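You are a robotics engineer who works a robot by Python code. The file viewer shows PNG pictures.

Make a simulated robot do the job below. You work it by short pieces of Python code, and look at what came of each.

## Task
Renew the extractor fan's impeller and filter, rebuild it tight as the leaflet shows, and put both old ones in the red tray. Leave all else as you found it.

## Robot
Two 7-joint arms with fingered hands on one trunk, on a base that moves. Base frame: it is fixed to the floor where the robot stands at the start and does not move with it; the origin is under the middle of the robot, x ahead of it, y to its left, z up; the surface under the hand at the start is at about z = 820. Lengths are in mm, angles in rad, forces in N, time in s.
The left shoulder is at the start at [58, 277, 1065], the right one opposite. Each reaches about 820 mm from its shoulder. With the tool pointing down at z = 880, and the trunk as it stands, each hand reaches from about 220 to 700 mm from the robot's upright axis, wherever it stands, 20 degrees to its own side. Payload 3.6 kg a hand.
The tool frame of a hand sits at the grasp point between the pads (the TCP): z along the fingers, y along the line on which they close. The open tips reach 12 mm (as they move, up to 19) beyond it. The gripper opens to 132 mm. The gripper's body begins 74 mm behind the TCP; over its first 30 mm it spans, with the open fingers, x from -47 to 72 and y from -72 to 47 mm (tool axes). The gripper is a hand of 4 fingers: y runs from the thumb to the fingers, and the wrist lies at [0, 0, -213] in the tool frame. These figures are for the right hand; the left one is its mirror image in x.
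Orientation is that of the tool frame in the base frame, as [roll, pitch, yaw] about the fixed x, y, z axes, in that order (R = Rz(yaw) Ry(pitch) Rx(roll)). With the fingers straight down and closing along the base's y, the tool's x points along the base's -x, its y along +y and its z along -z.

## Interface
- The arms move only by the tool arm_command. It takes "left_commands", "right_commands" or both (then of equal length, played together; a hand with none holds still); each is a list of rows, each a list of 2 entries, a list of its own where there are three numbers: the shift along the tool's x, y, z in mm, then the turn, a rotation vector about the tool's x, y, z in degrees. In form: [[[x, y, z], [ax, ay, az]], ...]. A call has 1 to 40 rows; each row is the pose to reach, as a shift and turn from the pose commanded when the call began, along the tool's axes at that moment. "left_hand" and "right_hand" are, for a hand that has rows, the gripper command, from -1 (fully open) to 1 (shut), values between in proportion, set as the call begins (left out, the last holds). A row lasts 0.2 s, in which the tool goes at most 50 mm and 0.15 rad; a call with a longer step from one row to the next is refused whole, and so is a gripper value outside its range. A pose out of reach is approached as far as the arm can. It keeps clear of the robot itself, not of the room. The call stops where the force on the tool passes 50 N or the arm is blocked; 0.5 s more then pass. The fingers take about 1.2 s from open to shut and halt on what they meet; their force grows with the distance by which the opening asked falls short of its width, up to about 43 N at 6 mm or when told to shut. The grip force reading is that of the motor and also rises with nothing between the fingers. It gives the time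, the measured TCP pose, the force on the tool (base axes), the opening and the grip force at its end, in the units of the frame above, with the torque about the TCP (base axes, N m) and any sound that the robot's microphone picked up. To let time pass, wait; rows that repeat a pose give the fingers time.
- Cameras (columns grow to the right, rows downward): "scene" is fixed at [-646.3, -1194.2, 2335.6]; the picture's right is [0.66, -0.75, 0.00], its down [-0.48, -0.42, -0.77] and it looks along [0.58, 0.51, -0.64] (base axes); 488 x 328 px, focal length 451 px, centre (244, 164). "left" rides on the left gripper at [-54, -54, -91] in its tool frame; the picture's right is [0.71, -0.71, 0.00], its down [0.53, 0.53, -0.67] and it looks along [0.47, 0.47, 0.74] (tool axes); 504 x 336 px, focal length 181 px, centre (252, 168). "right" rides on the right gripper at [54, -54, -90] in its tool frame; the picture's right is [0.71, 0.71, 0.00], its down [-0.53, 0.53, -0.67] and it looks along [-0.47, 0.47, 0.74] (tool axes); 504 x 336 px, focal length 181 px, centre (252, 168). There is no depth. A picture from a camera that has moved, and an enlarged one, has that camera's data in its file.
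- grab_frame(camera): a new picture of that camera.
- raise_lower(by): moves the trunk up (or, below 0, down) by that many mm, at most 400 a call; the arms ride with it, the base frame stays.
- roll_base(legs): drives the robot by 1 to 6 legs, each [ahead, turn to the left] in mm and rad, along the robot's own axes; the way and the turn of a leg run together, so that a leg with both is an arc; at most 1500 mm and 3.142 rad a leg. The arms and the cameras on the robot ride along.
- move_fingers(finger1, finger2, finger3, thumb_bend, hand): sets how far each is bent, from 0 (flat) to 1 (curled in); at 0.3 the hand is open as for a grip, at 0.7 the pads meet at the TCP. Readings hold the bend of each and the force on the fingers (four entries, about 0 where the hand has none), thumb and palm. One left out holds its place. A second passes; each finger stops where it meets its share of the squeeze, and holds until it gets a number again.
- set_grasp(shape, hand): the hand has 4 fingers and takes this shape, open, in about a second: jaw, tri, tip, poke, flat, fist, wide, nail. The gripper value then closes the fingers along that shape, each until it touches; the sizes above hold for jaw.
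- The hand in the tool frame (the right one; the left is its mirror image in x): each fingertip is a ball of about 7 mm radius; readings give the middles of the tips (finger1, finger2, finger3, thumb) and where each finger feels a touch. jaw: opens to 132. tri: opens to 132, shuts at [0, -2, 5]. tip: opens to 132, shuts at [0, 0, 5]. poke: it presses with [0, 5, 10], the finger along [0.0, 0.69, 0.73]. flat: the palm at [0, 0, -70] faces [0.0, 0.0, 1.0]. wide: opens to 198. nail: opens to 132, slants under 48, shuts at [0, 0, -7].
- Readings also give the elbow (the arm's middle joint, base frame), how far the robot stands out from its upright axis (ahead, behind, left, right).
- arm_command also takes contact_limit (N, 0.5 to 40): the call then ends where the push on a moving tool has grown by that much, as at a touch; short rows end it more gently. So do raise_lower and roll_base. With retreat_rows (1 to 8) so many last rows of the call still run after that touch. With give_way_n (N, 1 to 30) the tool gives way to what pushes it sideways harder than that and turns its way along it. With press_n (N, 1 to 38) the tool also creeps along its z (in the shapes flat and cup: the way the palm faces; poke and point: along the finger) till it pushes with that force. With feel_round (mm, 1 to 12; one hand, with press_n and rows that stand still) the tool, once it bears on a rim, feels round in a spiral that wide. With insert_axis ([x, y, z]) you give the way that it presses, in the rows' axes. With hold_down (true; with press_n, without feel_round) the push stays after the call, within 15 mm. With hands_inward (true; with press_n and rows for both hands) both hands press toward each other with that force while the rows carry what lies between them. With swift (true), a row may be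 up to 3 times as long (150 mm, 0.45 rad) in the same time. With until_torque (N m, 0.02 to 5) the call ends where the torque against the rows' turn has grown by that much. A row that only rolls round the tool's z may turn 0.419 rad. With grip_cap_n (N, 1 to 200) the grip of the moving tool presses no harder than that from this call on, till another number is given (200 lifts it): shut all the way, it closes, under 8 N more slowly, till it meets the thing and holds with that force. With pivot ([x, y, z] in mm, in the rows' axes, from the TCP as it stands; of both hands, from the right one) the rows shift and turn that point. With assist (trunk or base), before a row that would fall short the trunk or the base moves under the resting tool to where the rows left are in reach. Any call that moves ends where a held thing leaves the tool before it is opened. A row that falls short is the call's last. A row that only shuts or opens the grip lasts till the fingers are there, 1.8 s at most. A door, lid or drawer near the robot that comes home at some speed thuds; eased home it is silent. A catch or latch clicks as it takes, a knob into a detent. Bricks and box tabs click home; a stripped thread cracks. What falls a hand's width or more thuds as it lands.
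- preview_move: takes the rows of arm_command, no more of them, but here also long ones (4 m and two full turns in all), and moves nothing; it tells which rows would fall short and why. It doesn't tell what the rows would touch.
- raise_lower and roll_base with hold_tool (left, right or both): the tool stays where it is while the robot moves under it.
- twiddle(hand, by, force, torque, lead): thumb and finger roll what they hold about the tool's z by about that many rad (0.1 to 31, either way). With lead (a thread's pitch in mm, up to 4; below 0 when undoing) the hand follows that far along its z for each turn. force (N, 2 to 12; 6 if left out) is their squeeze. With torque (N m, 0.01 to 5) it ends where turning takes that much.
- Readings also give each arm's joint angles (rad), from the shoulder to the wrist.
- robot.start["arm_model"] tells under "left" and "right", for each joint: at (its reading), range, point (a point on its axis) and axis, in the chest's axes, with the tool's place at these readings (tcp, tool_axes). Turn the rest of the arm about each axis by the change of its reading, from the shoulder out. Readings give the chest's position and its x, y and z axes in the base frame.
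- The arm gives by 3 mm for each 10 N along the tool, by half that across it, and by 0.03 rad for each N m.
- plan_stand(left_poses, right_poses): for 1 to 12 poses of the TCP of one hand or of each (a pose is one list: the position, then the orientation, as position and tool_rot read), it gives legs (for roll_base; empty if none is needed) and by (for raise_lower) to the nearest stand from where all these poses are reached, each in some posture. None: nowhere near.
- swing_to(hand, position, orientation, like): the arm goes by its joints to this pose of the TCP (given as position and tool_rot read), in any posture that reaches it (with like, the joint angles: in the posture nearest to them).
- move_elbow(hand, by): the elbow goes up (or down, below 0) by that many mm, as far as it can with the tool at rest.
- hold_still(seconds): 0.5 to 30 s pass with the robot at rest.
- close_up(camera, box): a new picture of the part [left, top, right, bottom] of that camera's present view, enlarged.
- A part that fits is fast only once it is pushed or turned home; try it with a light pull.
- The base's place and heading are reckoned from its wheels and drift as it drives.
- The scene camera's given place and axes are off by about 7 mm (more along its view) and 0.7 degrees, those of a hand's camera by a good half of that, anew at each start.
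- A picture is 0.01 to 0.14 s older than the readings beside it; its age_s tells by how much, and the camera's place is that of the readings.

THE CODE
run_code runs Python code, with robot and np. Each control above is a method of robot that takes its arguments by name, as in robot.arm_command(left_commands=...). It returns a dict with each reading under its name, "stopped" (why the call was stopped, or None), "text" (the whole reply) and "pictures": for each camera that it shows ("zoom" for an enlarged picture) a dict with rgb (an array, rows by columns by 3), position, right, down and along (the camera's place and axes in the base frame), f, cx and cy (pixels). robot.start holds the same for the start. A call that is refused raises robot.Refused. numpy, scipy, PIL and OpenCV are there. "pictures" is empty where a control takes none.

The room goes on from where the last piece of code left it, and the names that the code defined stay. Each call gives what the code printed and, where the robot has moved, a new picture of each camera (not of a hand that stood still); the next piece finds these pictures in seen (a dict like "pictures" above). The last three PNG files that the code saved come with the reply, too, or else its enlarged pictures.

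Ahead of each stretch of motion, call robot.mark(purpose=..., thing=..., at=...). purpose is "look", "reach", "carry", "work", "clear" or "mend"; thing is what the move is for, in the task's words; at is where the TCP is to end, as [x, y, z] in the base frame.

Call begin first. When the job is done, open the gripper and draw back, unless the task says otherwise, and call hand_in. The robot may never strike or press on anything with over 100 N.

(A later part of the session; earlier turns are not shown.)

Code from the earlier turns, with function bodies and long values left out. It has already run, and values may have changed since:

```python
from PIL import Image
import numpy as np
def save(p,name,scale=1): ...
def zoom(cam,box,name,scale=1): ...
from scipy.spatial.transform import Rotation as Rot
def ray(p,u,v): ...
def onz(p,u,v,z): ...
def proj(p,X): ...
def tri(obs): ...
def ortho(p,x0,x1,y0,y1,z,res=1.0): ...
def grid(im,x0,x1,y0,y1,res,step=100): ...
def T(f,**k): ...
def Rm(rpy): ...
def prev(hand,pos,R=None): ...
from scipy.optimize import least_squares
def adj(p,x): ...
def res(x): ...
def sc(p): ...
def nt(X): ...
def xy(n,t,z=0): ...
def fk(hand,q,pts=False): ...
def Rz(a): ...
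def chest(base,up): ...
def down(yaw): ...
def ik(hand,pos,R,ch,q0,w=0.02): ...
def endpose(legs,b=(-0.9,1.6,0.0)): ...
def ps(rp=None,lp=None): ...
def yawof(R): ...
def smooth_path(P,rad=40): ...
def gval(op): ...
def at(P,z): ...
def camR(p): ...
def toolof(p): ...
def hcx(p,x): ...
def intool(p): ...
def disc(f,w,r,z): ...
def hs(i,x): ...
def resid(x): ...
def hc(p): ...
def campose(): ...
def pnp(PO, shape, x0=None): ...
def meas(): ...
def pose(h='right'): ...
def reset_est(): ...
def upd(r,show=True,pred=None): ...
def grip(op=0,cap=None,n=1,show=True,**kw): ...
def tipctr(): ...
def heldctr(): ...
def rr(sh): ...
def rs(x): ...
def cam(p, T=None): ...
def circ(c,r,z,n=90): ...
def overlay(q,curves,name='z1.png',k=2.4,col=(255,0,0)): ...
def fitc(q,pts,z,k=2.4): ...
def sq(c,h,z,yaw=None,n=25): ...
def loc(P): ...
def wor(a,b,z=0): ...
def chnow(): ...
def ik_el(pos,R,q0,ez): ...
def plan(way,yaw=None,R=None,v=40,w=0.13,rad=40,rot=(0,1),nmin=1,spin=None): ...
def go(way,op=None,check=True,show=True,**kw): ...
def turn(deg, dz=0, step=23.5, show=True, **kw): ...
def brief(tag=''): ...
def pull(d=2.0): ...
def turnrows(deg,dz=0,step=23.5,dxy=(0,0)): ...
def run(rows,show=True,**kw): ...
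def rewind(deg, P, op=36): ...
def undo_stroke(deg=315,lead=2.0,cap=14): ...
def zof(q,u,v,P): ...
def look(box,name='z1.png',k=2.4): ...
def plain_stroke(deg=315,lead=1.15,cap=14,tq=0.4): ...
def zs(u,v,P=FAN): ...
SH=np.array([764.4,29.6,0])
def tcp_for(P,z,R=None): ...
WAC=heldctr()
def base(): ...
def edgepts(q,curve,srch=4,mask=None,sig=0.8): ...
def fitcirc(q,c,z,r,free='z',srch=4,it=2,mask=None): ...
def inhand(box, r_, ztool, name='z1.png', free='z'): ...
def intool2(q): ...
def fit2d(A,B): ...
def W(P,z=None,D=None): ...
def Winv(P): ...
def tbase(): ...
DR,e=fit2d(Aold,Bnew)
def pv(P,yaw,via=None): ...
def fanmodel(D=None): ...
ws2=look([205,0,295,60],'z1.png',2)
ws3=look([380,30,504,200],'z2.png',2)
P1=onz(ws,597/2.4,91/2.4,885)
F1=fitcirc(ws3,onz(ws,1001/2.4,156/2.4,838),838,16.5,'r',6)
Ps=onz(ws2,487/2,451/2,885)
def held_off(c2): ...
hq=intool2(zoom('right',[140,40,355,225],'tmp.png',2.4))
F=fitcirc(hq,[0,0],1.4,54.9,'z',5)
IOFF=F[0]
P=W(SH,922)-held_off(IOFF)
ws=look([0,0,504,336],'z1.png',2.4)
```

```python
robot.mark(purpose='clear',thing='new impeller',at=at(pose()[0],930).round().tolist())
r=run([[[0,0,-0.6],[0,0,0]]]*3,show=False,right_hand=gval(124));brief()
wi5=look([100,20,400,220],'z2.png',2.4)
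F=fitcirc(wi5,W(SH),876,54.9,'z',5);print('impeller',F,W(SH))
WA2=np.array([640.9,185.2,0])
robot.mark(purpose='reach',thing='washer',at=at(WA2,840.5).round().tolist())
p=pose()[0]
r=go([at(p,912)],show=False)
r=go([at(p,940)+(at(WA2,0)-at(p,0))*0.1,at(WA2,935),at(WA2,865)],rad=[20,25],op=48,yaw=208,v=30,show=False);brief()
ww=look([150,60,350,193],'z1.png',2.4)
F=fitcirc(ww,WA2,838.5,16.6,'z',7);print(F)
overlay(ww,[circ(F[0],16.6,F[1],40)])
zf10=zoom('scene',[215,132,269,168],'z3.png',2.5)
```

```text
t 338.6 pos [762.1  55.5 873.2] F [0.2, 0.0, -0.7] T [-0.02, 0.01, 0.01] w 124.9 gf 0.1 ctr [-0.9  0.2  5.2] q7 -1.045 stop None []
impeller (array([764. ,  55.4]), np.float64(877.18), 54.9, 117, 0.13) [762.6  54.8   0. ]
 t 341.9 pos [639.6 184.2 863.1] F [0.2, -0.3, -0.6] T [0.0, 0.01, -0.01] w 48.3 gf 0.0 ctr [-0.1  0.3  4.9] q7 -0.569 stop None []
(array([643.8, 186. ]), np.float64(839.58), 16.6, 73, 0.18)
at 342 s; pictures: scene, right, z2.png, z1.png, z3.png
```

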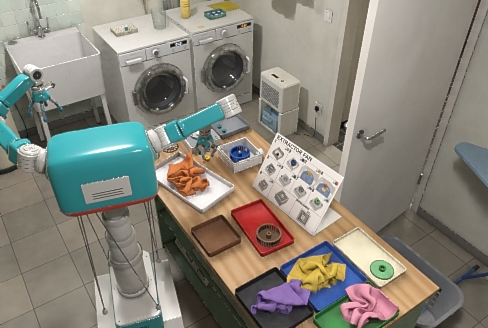

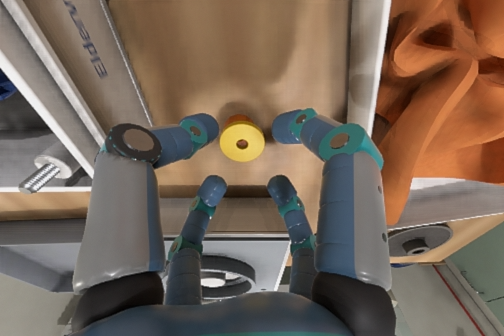

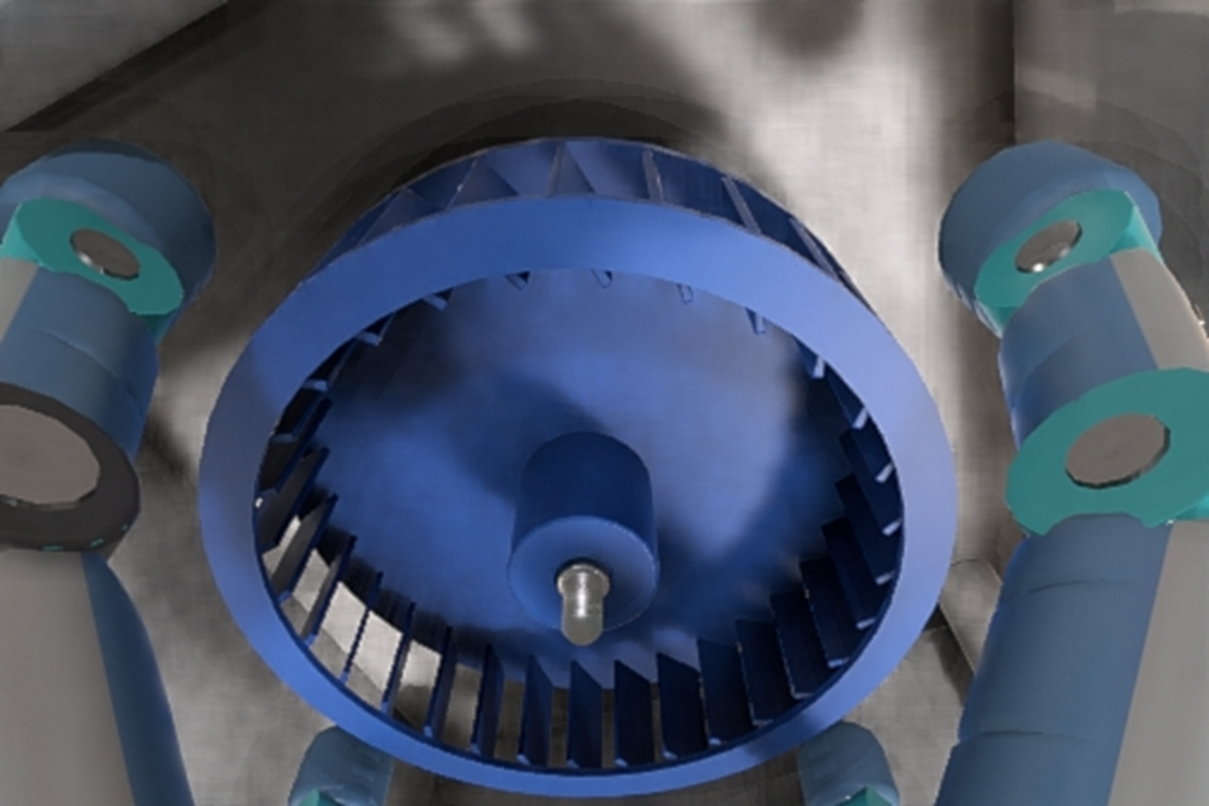

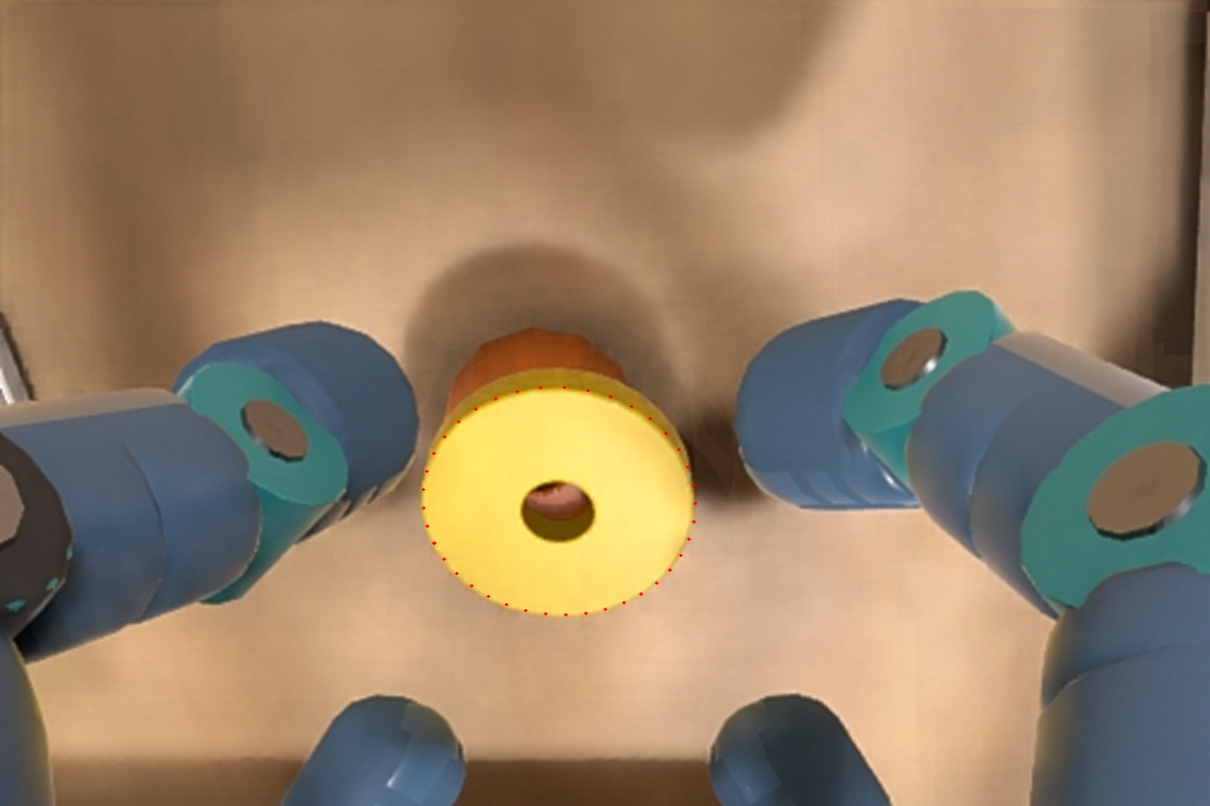

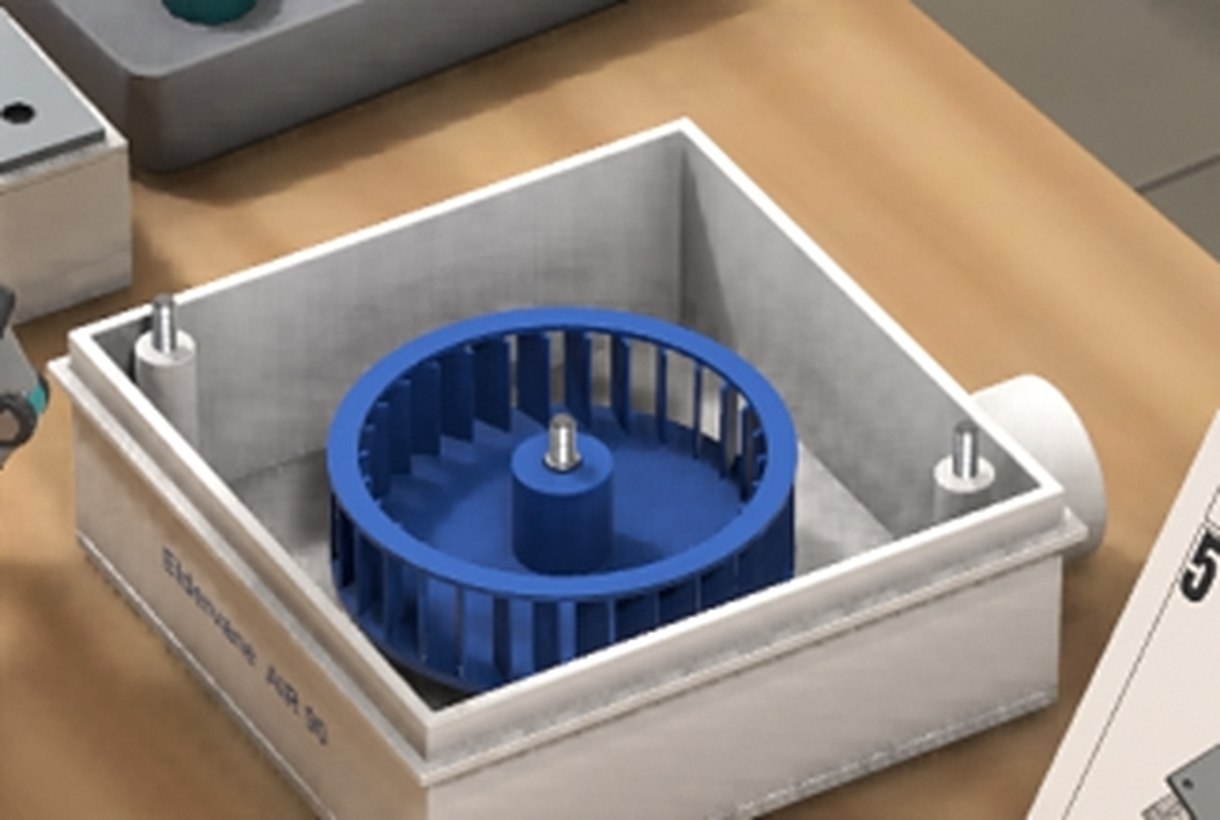

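```python
DR[:2]+=(np.array([763.4,55.3,0])-W(SH,0))[:2]
WA2=np.array([643.7,186.2,0])
r=go([at(WA2,852),at(WA2,841)],v=7,rad=5,contact_limit=3,show=False);brief()
r=grip(0,cap=8,n=3,show=False);brief();print(heldctr())
robot.mark(purpose='carry',thing='washer',at=W(SH,878.5).round().tolist())
p=pose()[0];P=tcp_for(W(SH),900)
r=go([at(p,940),at(P,940),P],rad=[28,25],show=False);brief()
z_=zoom('right',[150,40,350,210],'z1.png',2.4);hq=intool2(z_);wz=cam(z_)
F=fitcirc(hq,[0,0],-2.5,16.6,'z',5);print('washer in hand',F)
F2=fitcirc(wz,W(SH),876.5,54.9,'z',5);print('impeller',F2,W(SH),pose()[0])
overlay(hq,[circ(F[0],16.6,F[1],40),circ(F[0],4.4,F[1],16)])
```

```text
t 343.6 pos [643.  185.  840.7] F [0.0, 0.2, -0.2] T [-0.03, 0.06, 0.0] w 48.3 gf 0.0 ctr [-0.1  0.3  4.9] q7 -0.536 stop None []
 t 345.1 pos [642.7 184.7 840.8] F [-0.5, -1.1, -0.2] T [-0.02, 0.03, 0.01] w 24.8 gf 7.7 ctr [-0.2  1.6  4.9] q7 -0.536 stop None []
[642.7 187.1 836. ]
 t 347.6 pos [762.8  55.4 899.3] F [0.3, 0.0, 0.1] T [-0.02, 0.03, 0.0] w 24.8 gf 7.7 ctr [-0.2  1.   4.9] q7 -1.429 stop None []
washer in hand (array([1.6, 0.3]), np.float64(-0.66), 16.6, 55, 0.23)
impeller (array([762.7,  55.2]), np.float64(876.38), 54.9, 92, 0.14) [763.4  55.3   0. ] [763.7  54.2 899.8]
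at 348 s; pictures: scene, right, z1.png
```

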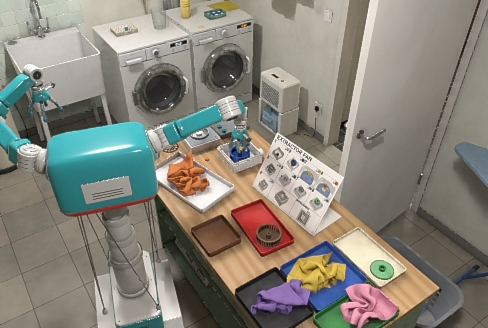

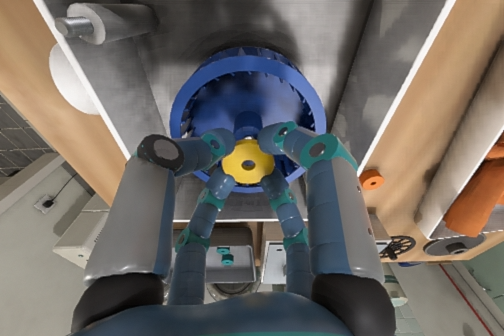

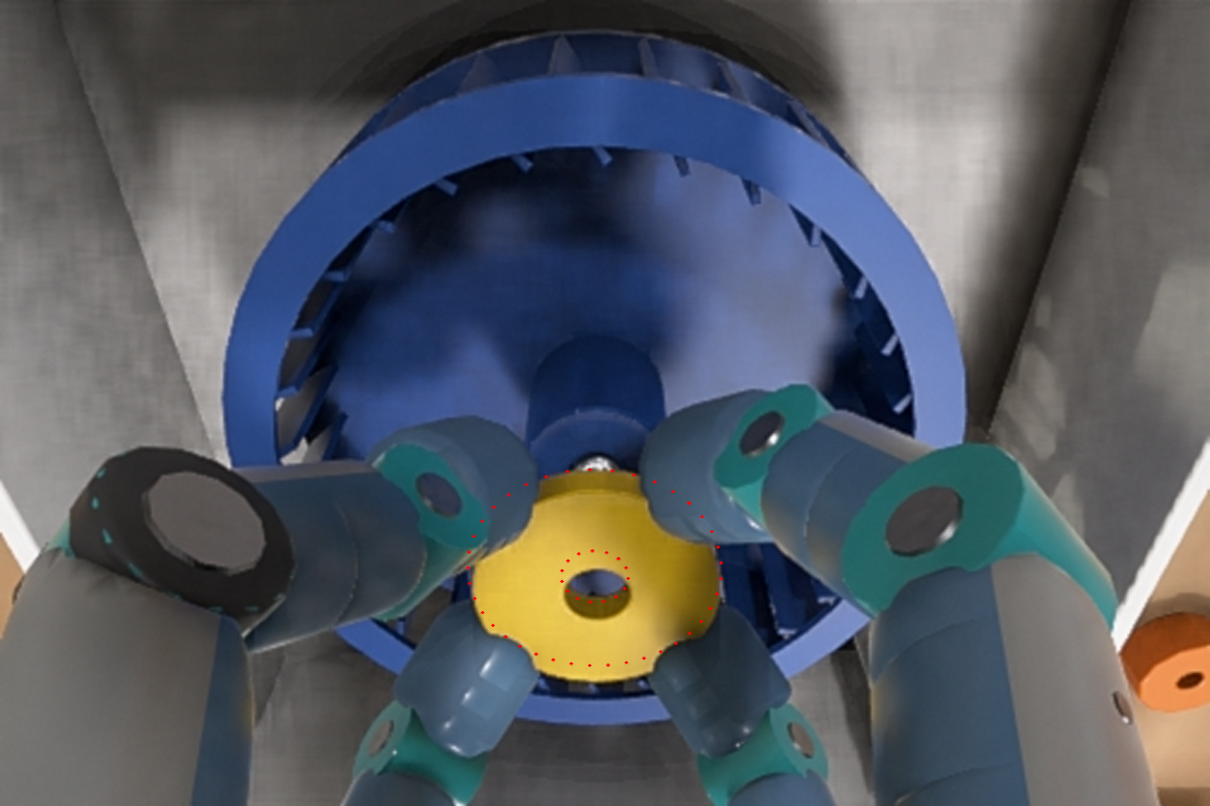

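```python
off=onz(hq,598/2.4,593/2.4,-2)[:2];print(off,fitcirc(hq,off,-2,4.4,'r',3))
P=np.array([762.9,55.2,0])-held_off(off);print(P,pose()[0])
r=go([at(P,893),at(P,874)],v=3,rad=3,contact_limit=3)
ww2=look([170,100,320,200],'z1.png',2)
```

```text
[-0.9 -2.7] (array([-1.2, -2.9]), -2, np.float64(4.54), 120, 0.01)
[763.4  52.4   0. ] [763.7  54.2 899.8]
t 350.3 contact_force: [0.5, 2.3, 2.3] | torque: [0.01, -0.03, 0.03] | grip_width: 24.4 | grip_force: 7.9 | finger forces: [7.1, 8.7, 6.7, 0.0, 8.3, 0.0] | fingertips: [[18.4, -0.4, 5.1], [0.1, 20.6, 5.3], [-20.1, 0.4, 4.3], [-0.2, -18.7, 4.9]] | touch: [[15.1, 0.7, 5.1], [-1.3, 16.2, 4.7], [-15.7, -0.7, 4.6], [1.2, -13.5, 4.6]] | joint angles: [0.937, 2.162, -1.745, 1.768, 2.033, -0.827, -1.436] | right joints allow a turn about the tool's z of: [4.538, -1.571] | robot x, y, heading: [86.0, 231.6, 1.05] | stopped in row 11 (right hand): the force on the tool changed by as much as was asked; the commanded pose now lies on the row's line, as far along as the tool got
   meas [763.7  51.7 877.5] est [763.7  51.7 877.5] nt [719.1 262.4 877.5] tilt [-4.3 -0.5] yaw -151.8 elbow nt [ 563.  105. 1280.]
at 350 s; pictures: scene, right, z1.png
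```

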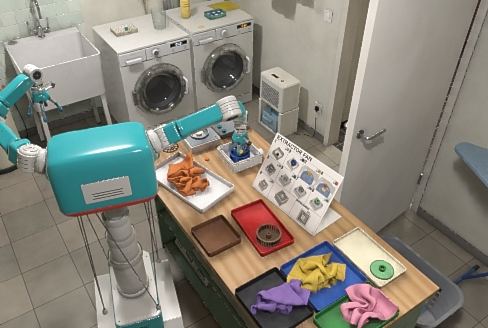

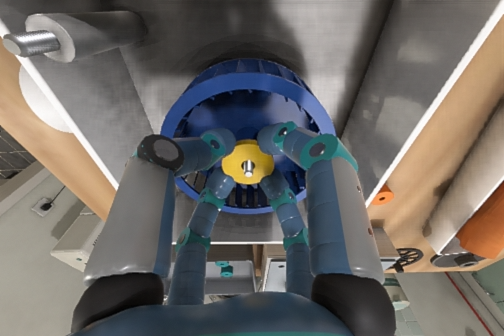

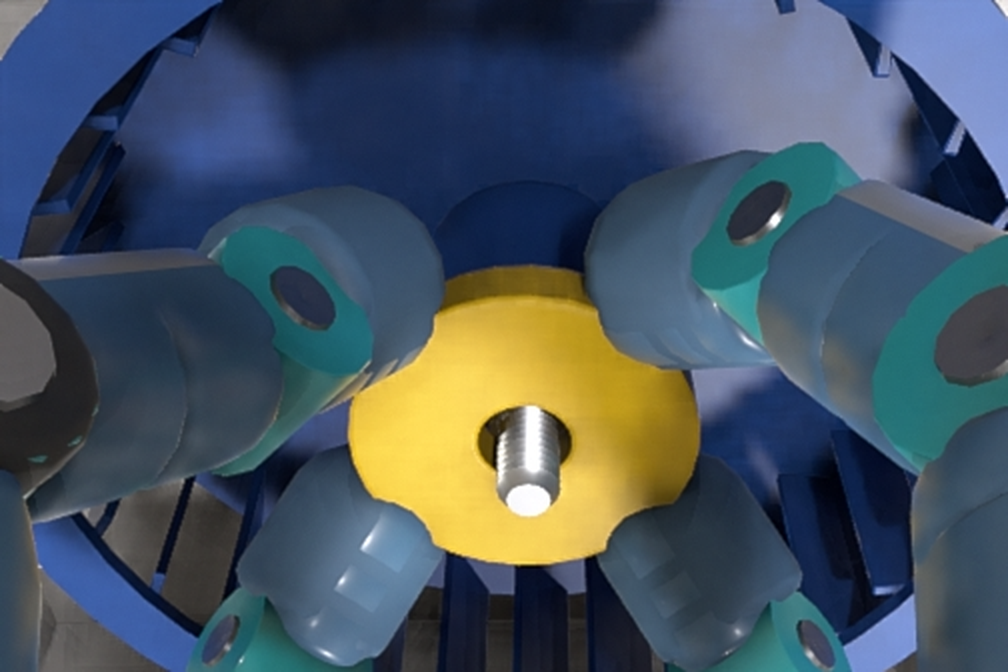

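```python
print('shaft tip',onz(ww2,529/2,499/2,885),W(SH))
robot.mark(purpose='clear',thing='washer',at=at(pose()[0],930).round().tolist())
r=run([[[0,0,-0.5],[0,0,0]]]*3,show=False,right_hand=gval(45));brief()
qf=cam(seen['right']) if False else look([0,0,504,336],'z2.png',2.4)
ON2=np.array([644.3,182.5,0])
robot.mark(purpose='reach',thing='orange nut',at=at(ON2,834).round().tolist())
p=pose()[0]
r=go([at(p,935),at(ON2,935),at(ON2,858)],rad=[25,28],op=42,yaw=208,v=35,show=False);brief()
ww=look([150,60,350,193],'z1.png',2.4)
zf10=zoom('scene',[215,132,269,168],'z3.png',2.5)
```

```text
shaft tip [763.1  54.3 885. ] [763.4  55.3   0. ]
 t 351.8 pos [763.8  52.9 878.9] F [0.2, 0.1, 0.0] T [0.01, -0.02, 0.0] w 43.5 gf 0.0 ctr [-0.2  0.4  6.5] q7 -1.435 stop None []
 t 354.4 pos [643.3 181.5 857.5] F [-0.2, 0.1, -0.3] T [-0.02, 0.01, 0.0] w 40.8 gf 0.1 ctr [-0.1  0.5  5.9] q7 -0.572 stop None []
at 354 s; pictures: scene, right, z2.png, z1.png, z3.png
```

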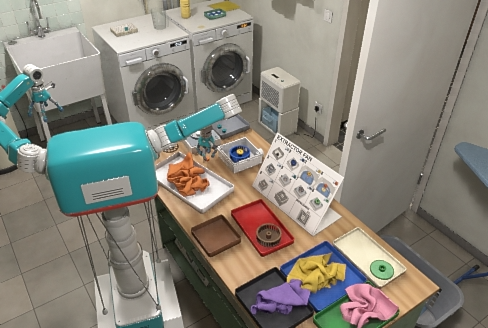

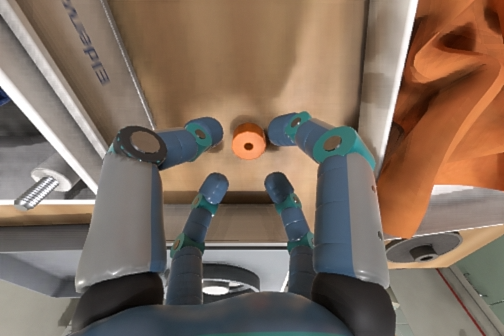

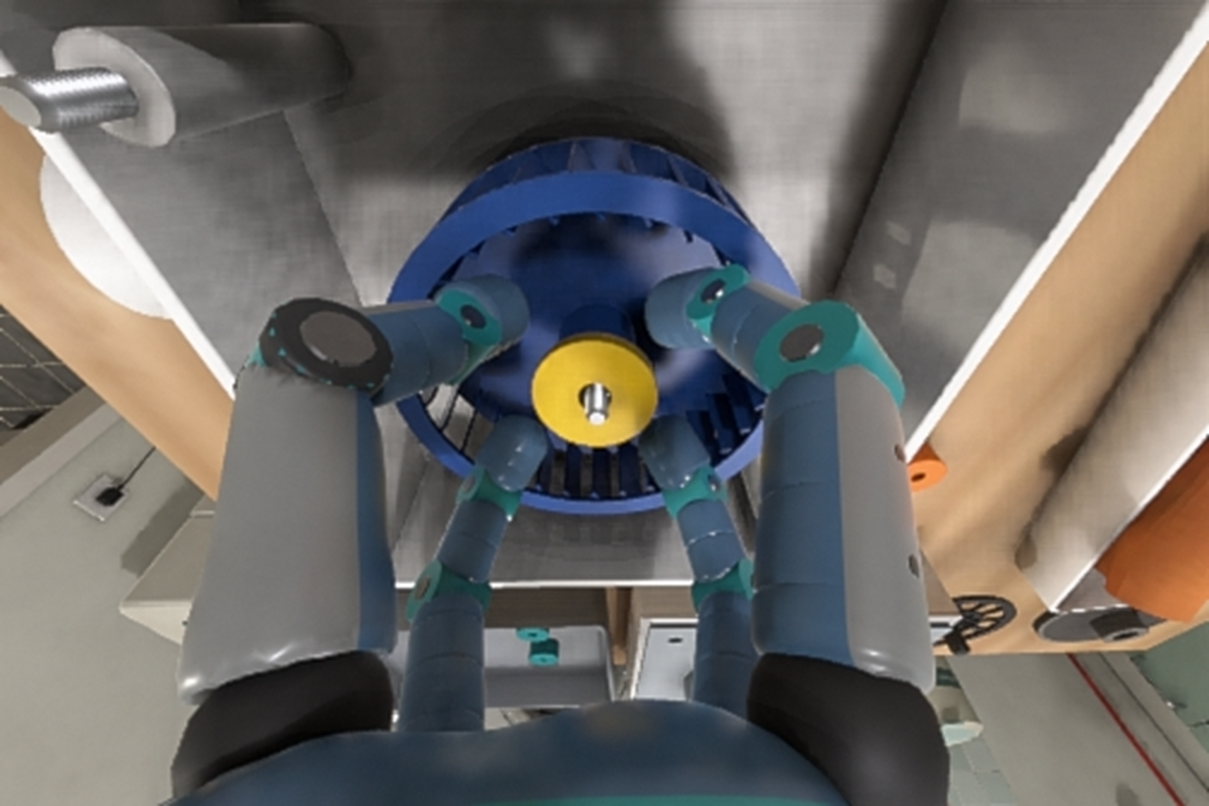

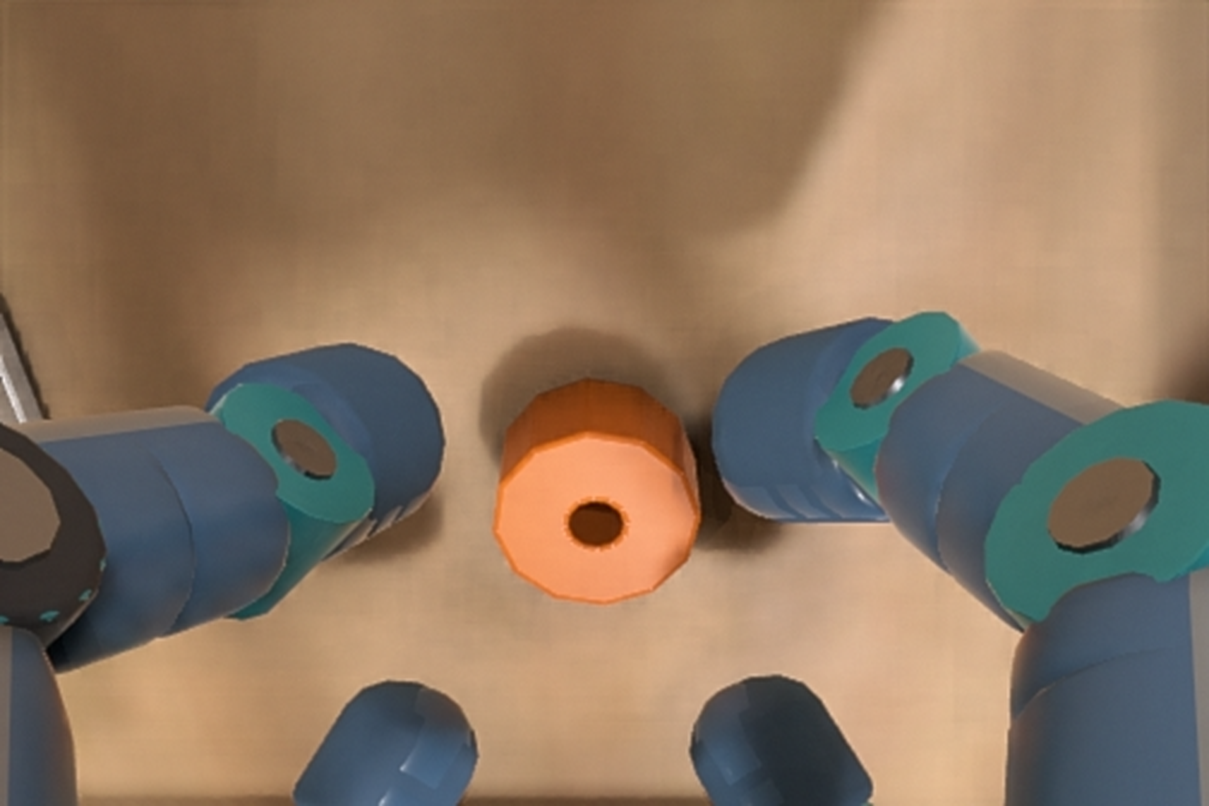

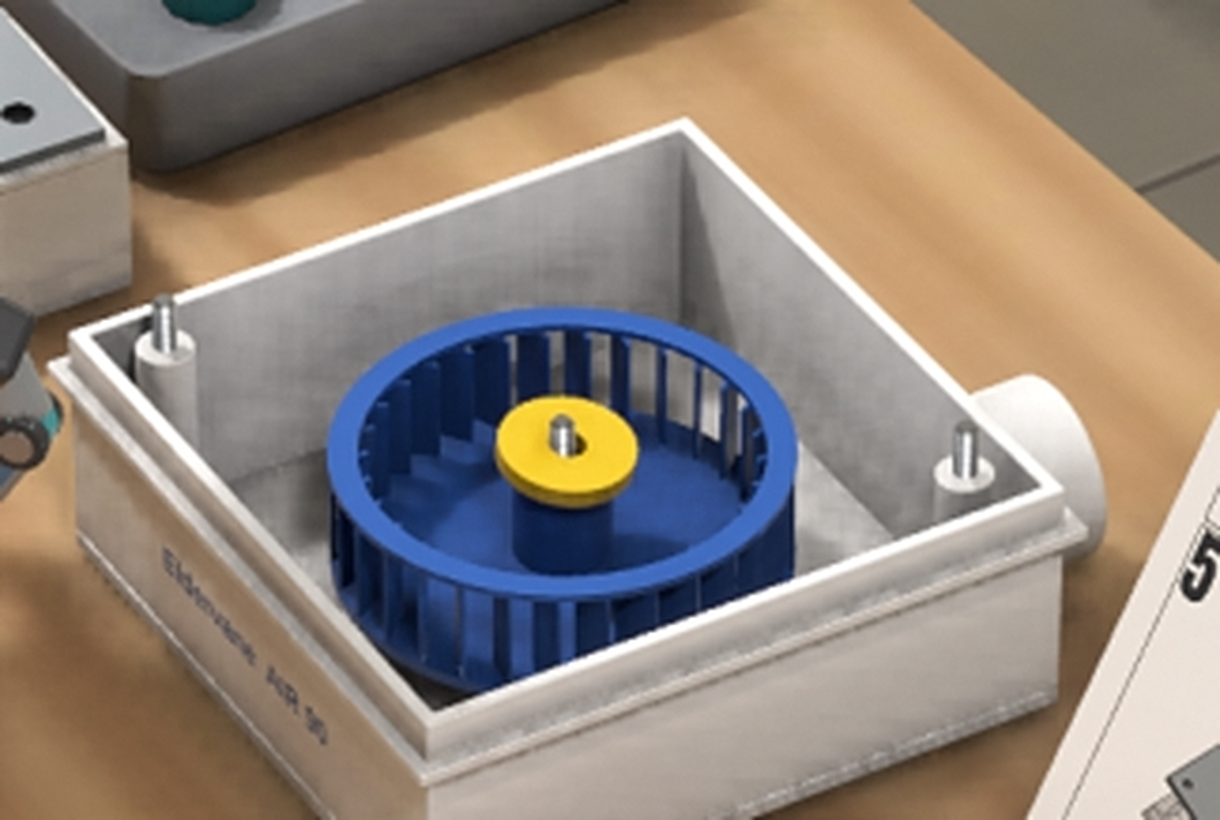

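```python
zt1=zoom('scene',[234,148,248,160],'z1.png',2)
def crop(p,box,s):
    return np.array(Image.fromarray(np.asarray(p['rgb']).astype(np.uint8)).crop(box).resize(((box[2]-box[0])*s,(box[3]-box[1])*s),Image.BICUBIC))
a=crop(zf10,(185,150,265,235),7)
c2=crop(qf,(210,130,290,215),7)
Image.fromarray(np.concatenate([a,c2],1)).save('z2.png')
# tilt of the washer's top face from the hand picture taken on release
def fit3(q,c,z,r,srch=3):
    x=np.r_[c[:2],z,0,0]
    for it in range(3):
        def curve(x,n=80):
            Rr=Rot.from_rotvec([x[3],x[4],0]).as_matrix();return circ([0,0],r,0,n)@Rr.T+x[:3]
        E=edgepts(q,curve(x),srch if it==0 else 1.5)
        def f(x):
            Rr=Rot.from_rotvec([x[3],x[4],0]).as_matrix();n=Rr[:,2];out=[]
            for u,v,_ in E:
                o,d=ray(q,u,v);X=o+d*((x[:3]-o)@n)/(d@n);out.append(np.linalg.norm(X-x[:3])-r)
            return np.array(out)
        s=least_squares(f,x,loss='cauchy',f_scale=0.15,x_scale=[1,1,1,.02,.02]);x=s.x
    return x[:3],np.degrees(x[3:]),np.median(np.abs(s.fun)).round(2)
c0=onz(qf,595/2.4,398/2.4,876.5);print(c0,fit3(qf,c0,876.5,16.6,1.5))
print('hand when held',fit3(ww2,onz(ww2,524/2,439/2,876.5),876.5,16.6,4),'hole',fit3(ww2,onz(ww2,524/2,439/2,876.5),876.5,4.5,3))
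```

```text
[763.8  55.6 876.5] (array([763.4,  54.1, 878.4]), array([8.1, 1.1]), np.float64(0.03))
hand when held (array([763.6,  54.1, 877.4]), array([0.6, 0.4]), np.float64(0.06)) hole (array([763.6,  54.2, 877.1]), array([-2.2,  0.6]), np.float64(0.06))
at 354 s; pictures: z1.png, z2.png
```

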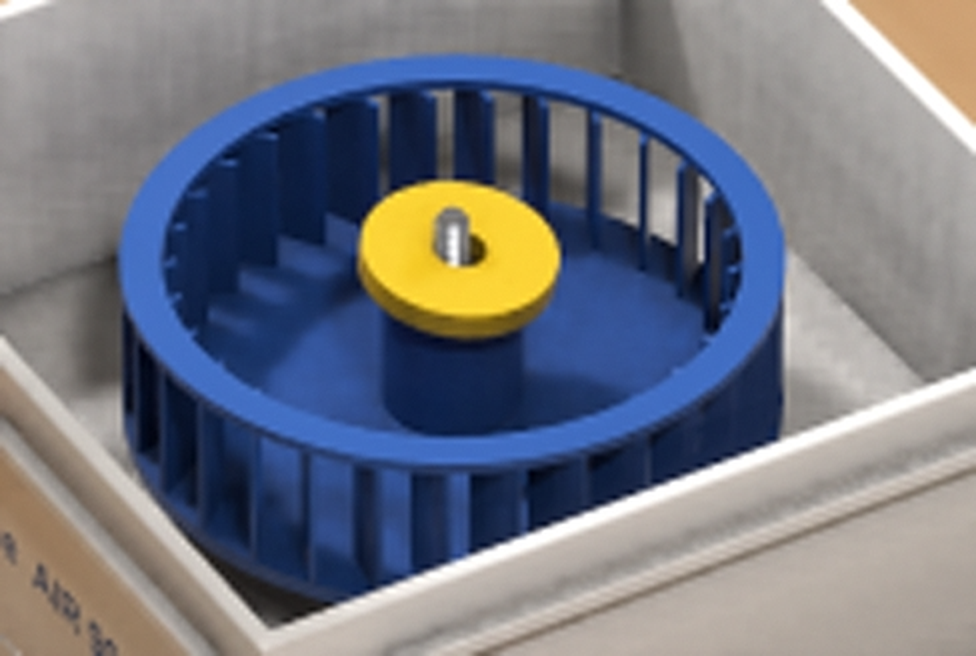

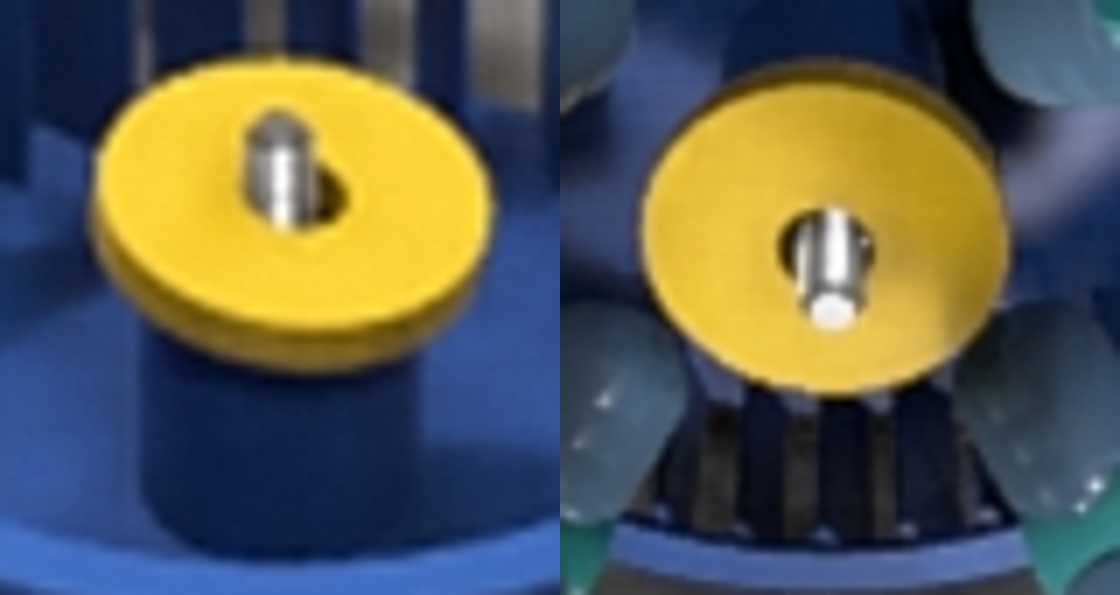

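```python
ON2=at(onz(ww,596/2.4,523/2.4,834.8),0);print(ON2)
SH2=np.array([763.3,55.5,0])
robot.mark(purpose='mend',thing='washer',at=at(SH2,878).round().tolist())
p=pose()[0]
r=go([at(p,935),at(SH2,935),at(SH2,892)],rad=[25,28],op=47,v=35,show=False);brief()
r=go([at(SH2,878.5)+[0,-0.7,0]],v=6,contact_limit=3,show=False);brief()
r=grip(0,cap=5,n=3,show=False);brief();print(heldctr())
ww2=look([170,100,320,200],'z1.png',2)
print(fit3(ww2,onz(ww2,524/2,425/2,877.5),877.5,16.6,5))
```

```text
[643.6 184.8   0. ]
 t 356.9 pos [764.2  55.1 892. ] F [0.6, 0.0, 0.8] T [0.01, -0.01, 0.0] w 45.4 gf 0.0 ctr [-0.2 -0.   5.7] q7 -1.426 stop None []
 t 358.0 pos [764.   54.1 879.8] F [0.0, 0.6, 0.8] T [0.01, 0.02, -0.02] w 45.4 gf 0.0 ctr [-0.2 -0.   5.7] q7 -1.424 stop None []
 t 359.6 pos [763.9  54.3 880. ] F [-0.6, -0.7, -0.4] T [0.02, -0.04, 0.02] w 25.5 gf 5.1 ctr [-0.4  0.   5.5] q7 -1.424 stop None []
[764.   54.8 873.6]
(array([763.6,  56.1, 876.9]), array([-0.7, -0.5]), np.float64(0.05))
at 360 s; pictures: scene, right, z1.png
```

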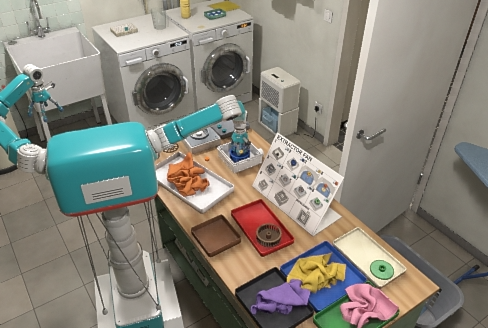

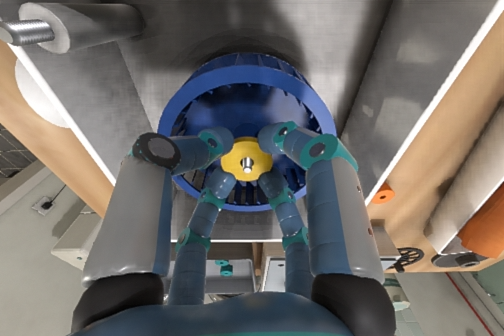

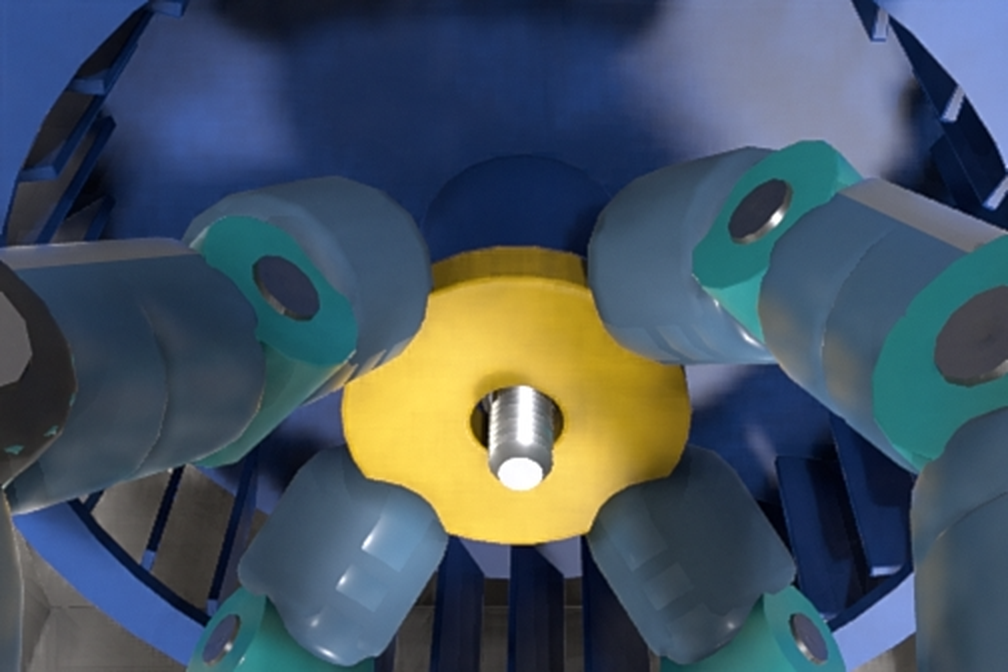

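```python
r=go([pose()[0]+[0,0.4,-3]],v=1,contact_limit=3,show=False);brief()
ww2=look([170,100,320,200],'z1.png',2)
print(fit3(ww2,onz(ww2,519/2,430/2,876.5),876.5,16.6,6))
r=run([[[0,0,-0.5],[0,0,0]]]*3,show=False,right_hand=gval(45));brief()
ww3=look([170,100,320,200],'z2.png',2)
print(fit3(ww3,onz(ww3,519/2,430/2,876.5),876.5,16.6,6))
```

```text
t 361.1 pos [762.6  55.9 878.2] F [-0.2, -0.9, 1.9] T [0.08, 0.03, 0.0] w 26.2 gf 4.4 ctr [-0.4  0.   5.5] q7 -1.422 stop stopped in row 5 (right hand): the force on the tool changed by as much as was asked; the commanded pose now lies on the row's line, as far along as the tool got []
(array([762.8,  56.9, 876.6]), array([-0.1, -0.4]), np.float64(0.06))
 t 362.6 pos [762.6  55.1 878.2] F [0.1, 0.8, 1.0] T [0.02, 0.02, 0.04] w 43.4 gf 0.1 ctr [ 0.1 -0.   5.8] q7 -1.422 stop None []
(array([762.9,  56.8, 877.1]), array([ 0.1, -0.2]), np.float64(0.04))
at 363 s; pictures: scene, right, z1.png, z2.png
```

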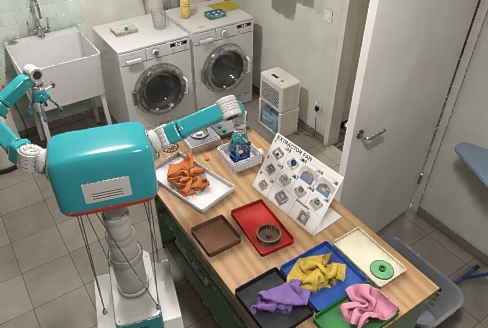

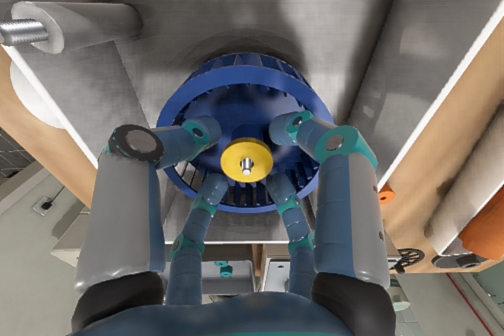

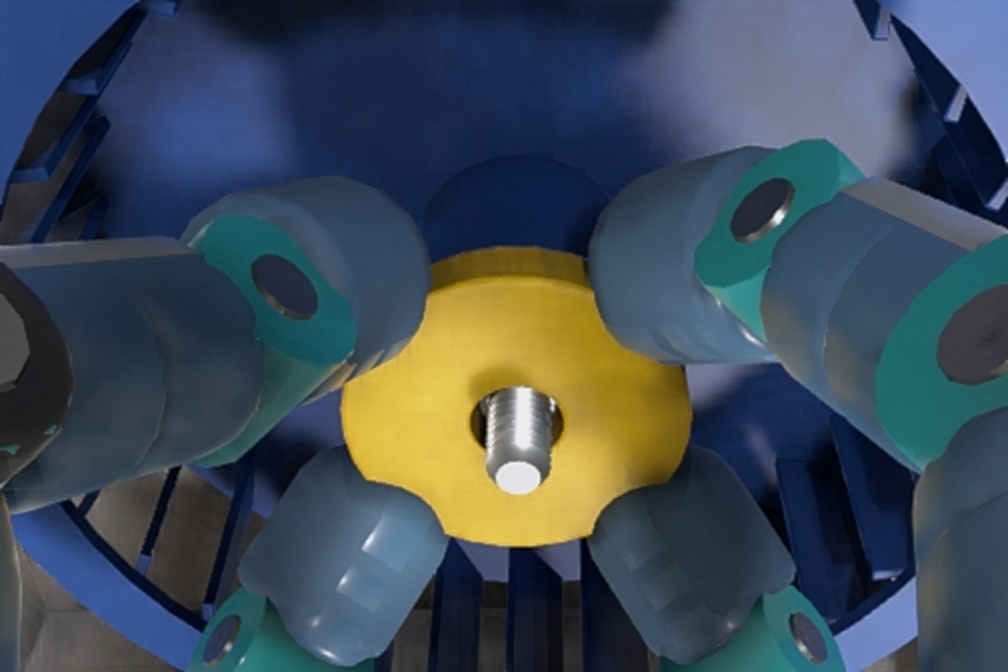

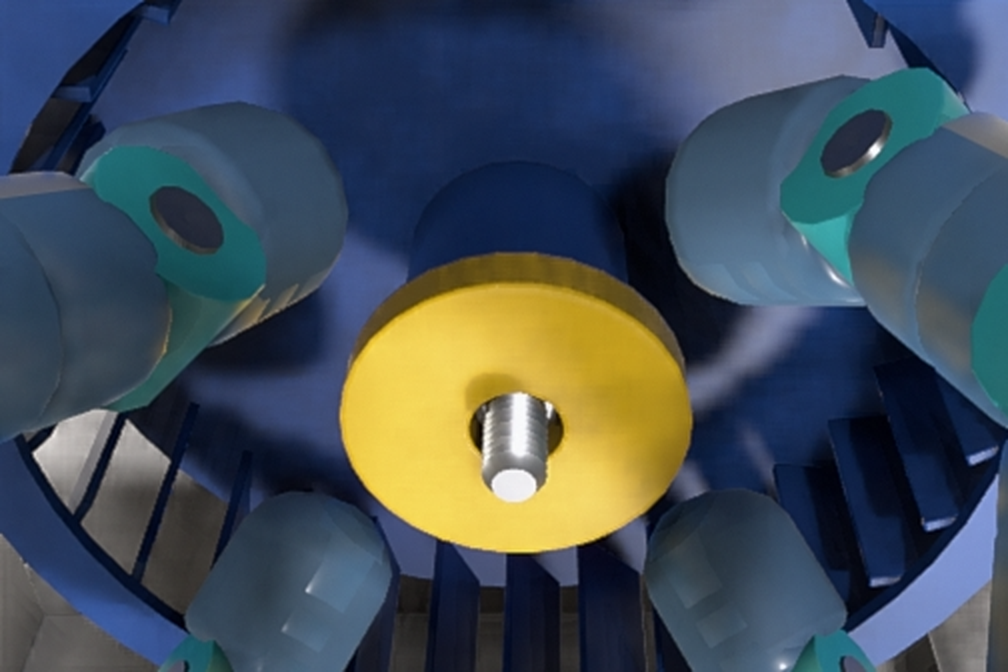

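```python
print(onz(ww3,514/2,485/2,885.5))
SH2=np.array([763.2,56.0,0]);DR[:2]+=(SH2-W(SH,0))[:2]
robot.mark(purpose='reach',thing='orange nut',at=at(ON2,834).round().tolist())
p=pose()[0]
r=go([at(p,935),at(ON2,935),at(ON2,845)],rad=[25,28],op=42,yaw=208,v=35,show=False);brief()
r=go([at(ON2,834.3)],v=4,contact_limit=2.5,show=False);brief()
zf10=zoom('scene',[215,132,269,168],'z3.png',2.5)
r=grip(0,cap=12,n=3,show=False);brief();print(heldctr())
robot.mark(purpose='carry',thing='orange nut',at=at(SH2,894).round().tolist())
p=pose()[0];P=at(SH2,906)
r=go([at(p,945),at(P,945),P],rad=[28,25],yaw=283,w=0.147,rot=(0.25,1),show=False);brief()
z_=zoom('right',[150,40,350,210],'z1.png',2.4);hq=intool2(z_);wz=cam(z_)
F2=fitcirc(wz,SH2,876.5,54.9,'z',5);print('impeller',F2,pose()[0])
zn_=intool2(zoom('right',[205,115,290,195],'z2.png',2))
```

```text
[762.7  56.  885.5]
 t 365.2 pos [643.1 185.9 845.2] F [-0.3, -0.4, -0.3] T [0.03, 0.02, -0.02] w 41.3 gf 0.1 ctr [ 1.1 -1.2  5.3] q7 -0.534 stop None []
 t 366.4 pos [644.3 183.1 834.1] F [-0.2, 0.1, 0.2] T [-0.01, -0.02, -0.02] w 41.3 gf 0.1 ctr [ 1.1 -1.2  5.3] q7 -0.518 stop None []
 t 368.2 pos [644.  183.3 834.2] F [0.2, -0.3, 0.5] T [-0.01, 0.02, 0.01] w 20.0 gf 12.1 ctr [0.4 0.  4.9] q7 -0.518 stop None []
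[643.5 183.9 829.3]
 t 371.4 pos [764.   55.7 905.4] F [0.3, -0.3, -1.0] T [0.01, -0.01, 0.0] w 20.1 gf 12.0 ctr [0.4 0.  4.9] q7 -2.724 stop None []
impeller (array([762.4,  55.6]), np.float64(877.12), 54.9, 91, 0.16) [763.4  55.9 905.9]
at 371 s; pictures: scene, right, z3.png, z1.png, z2.png
```

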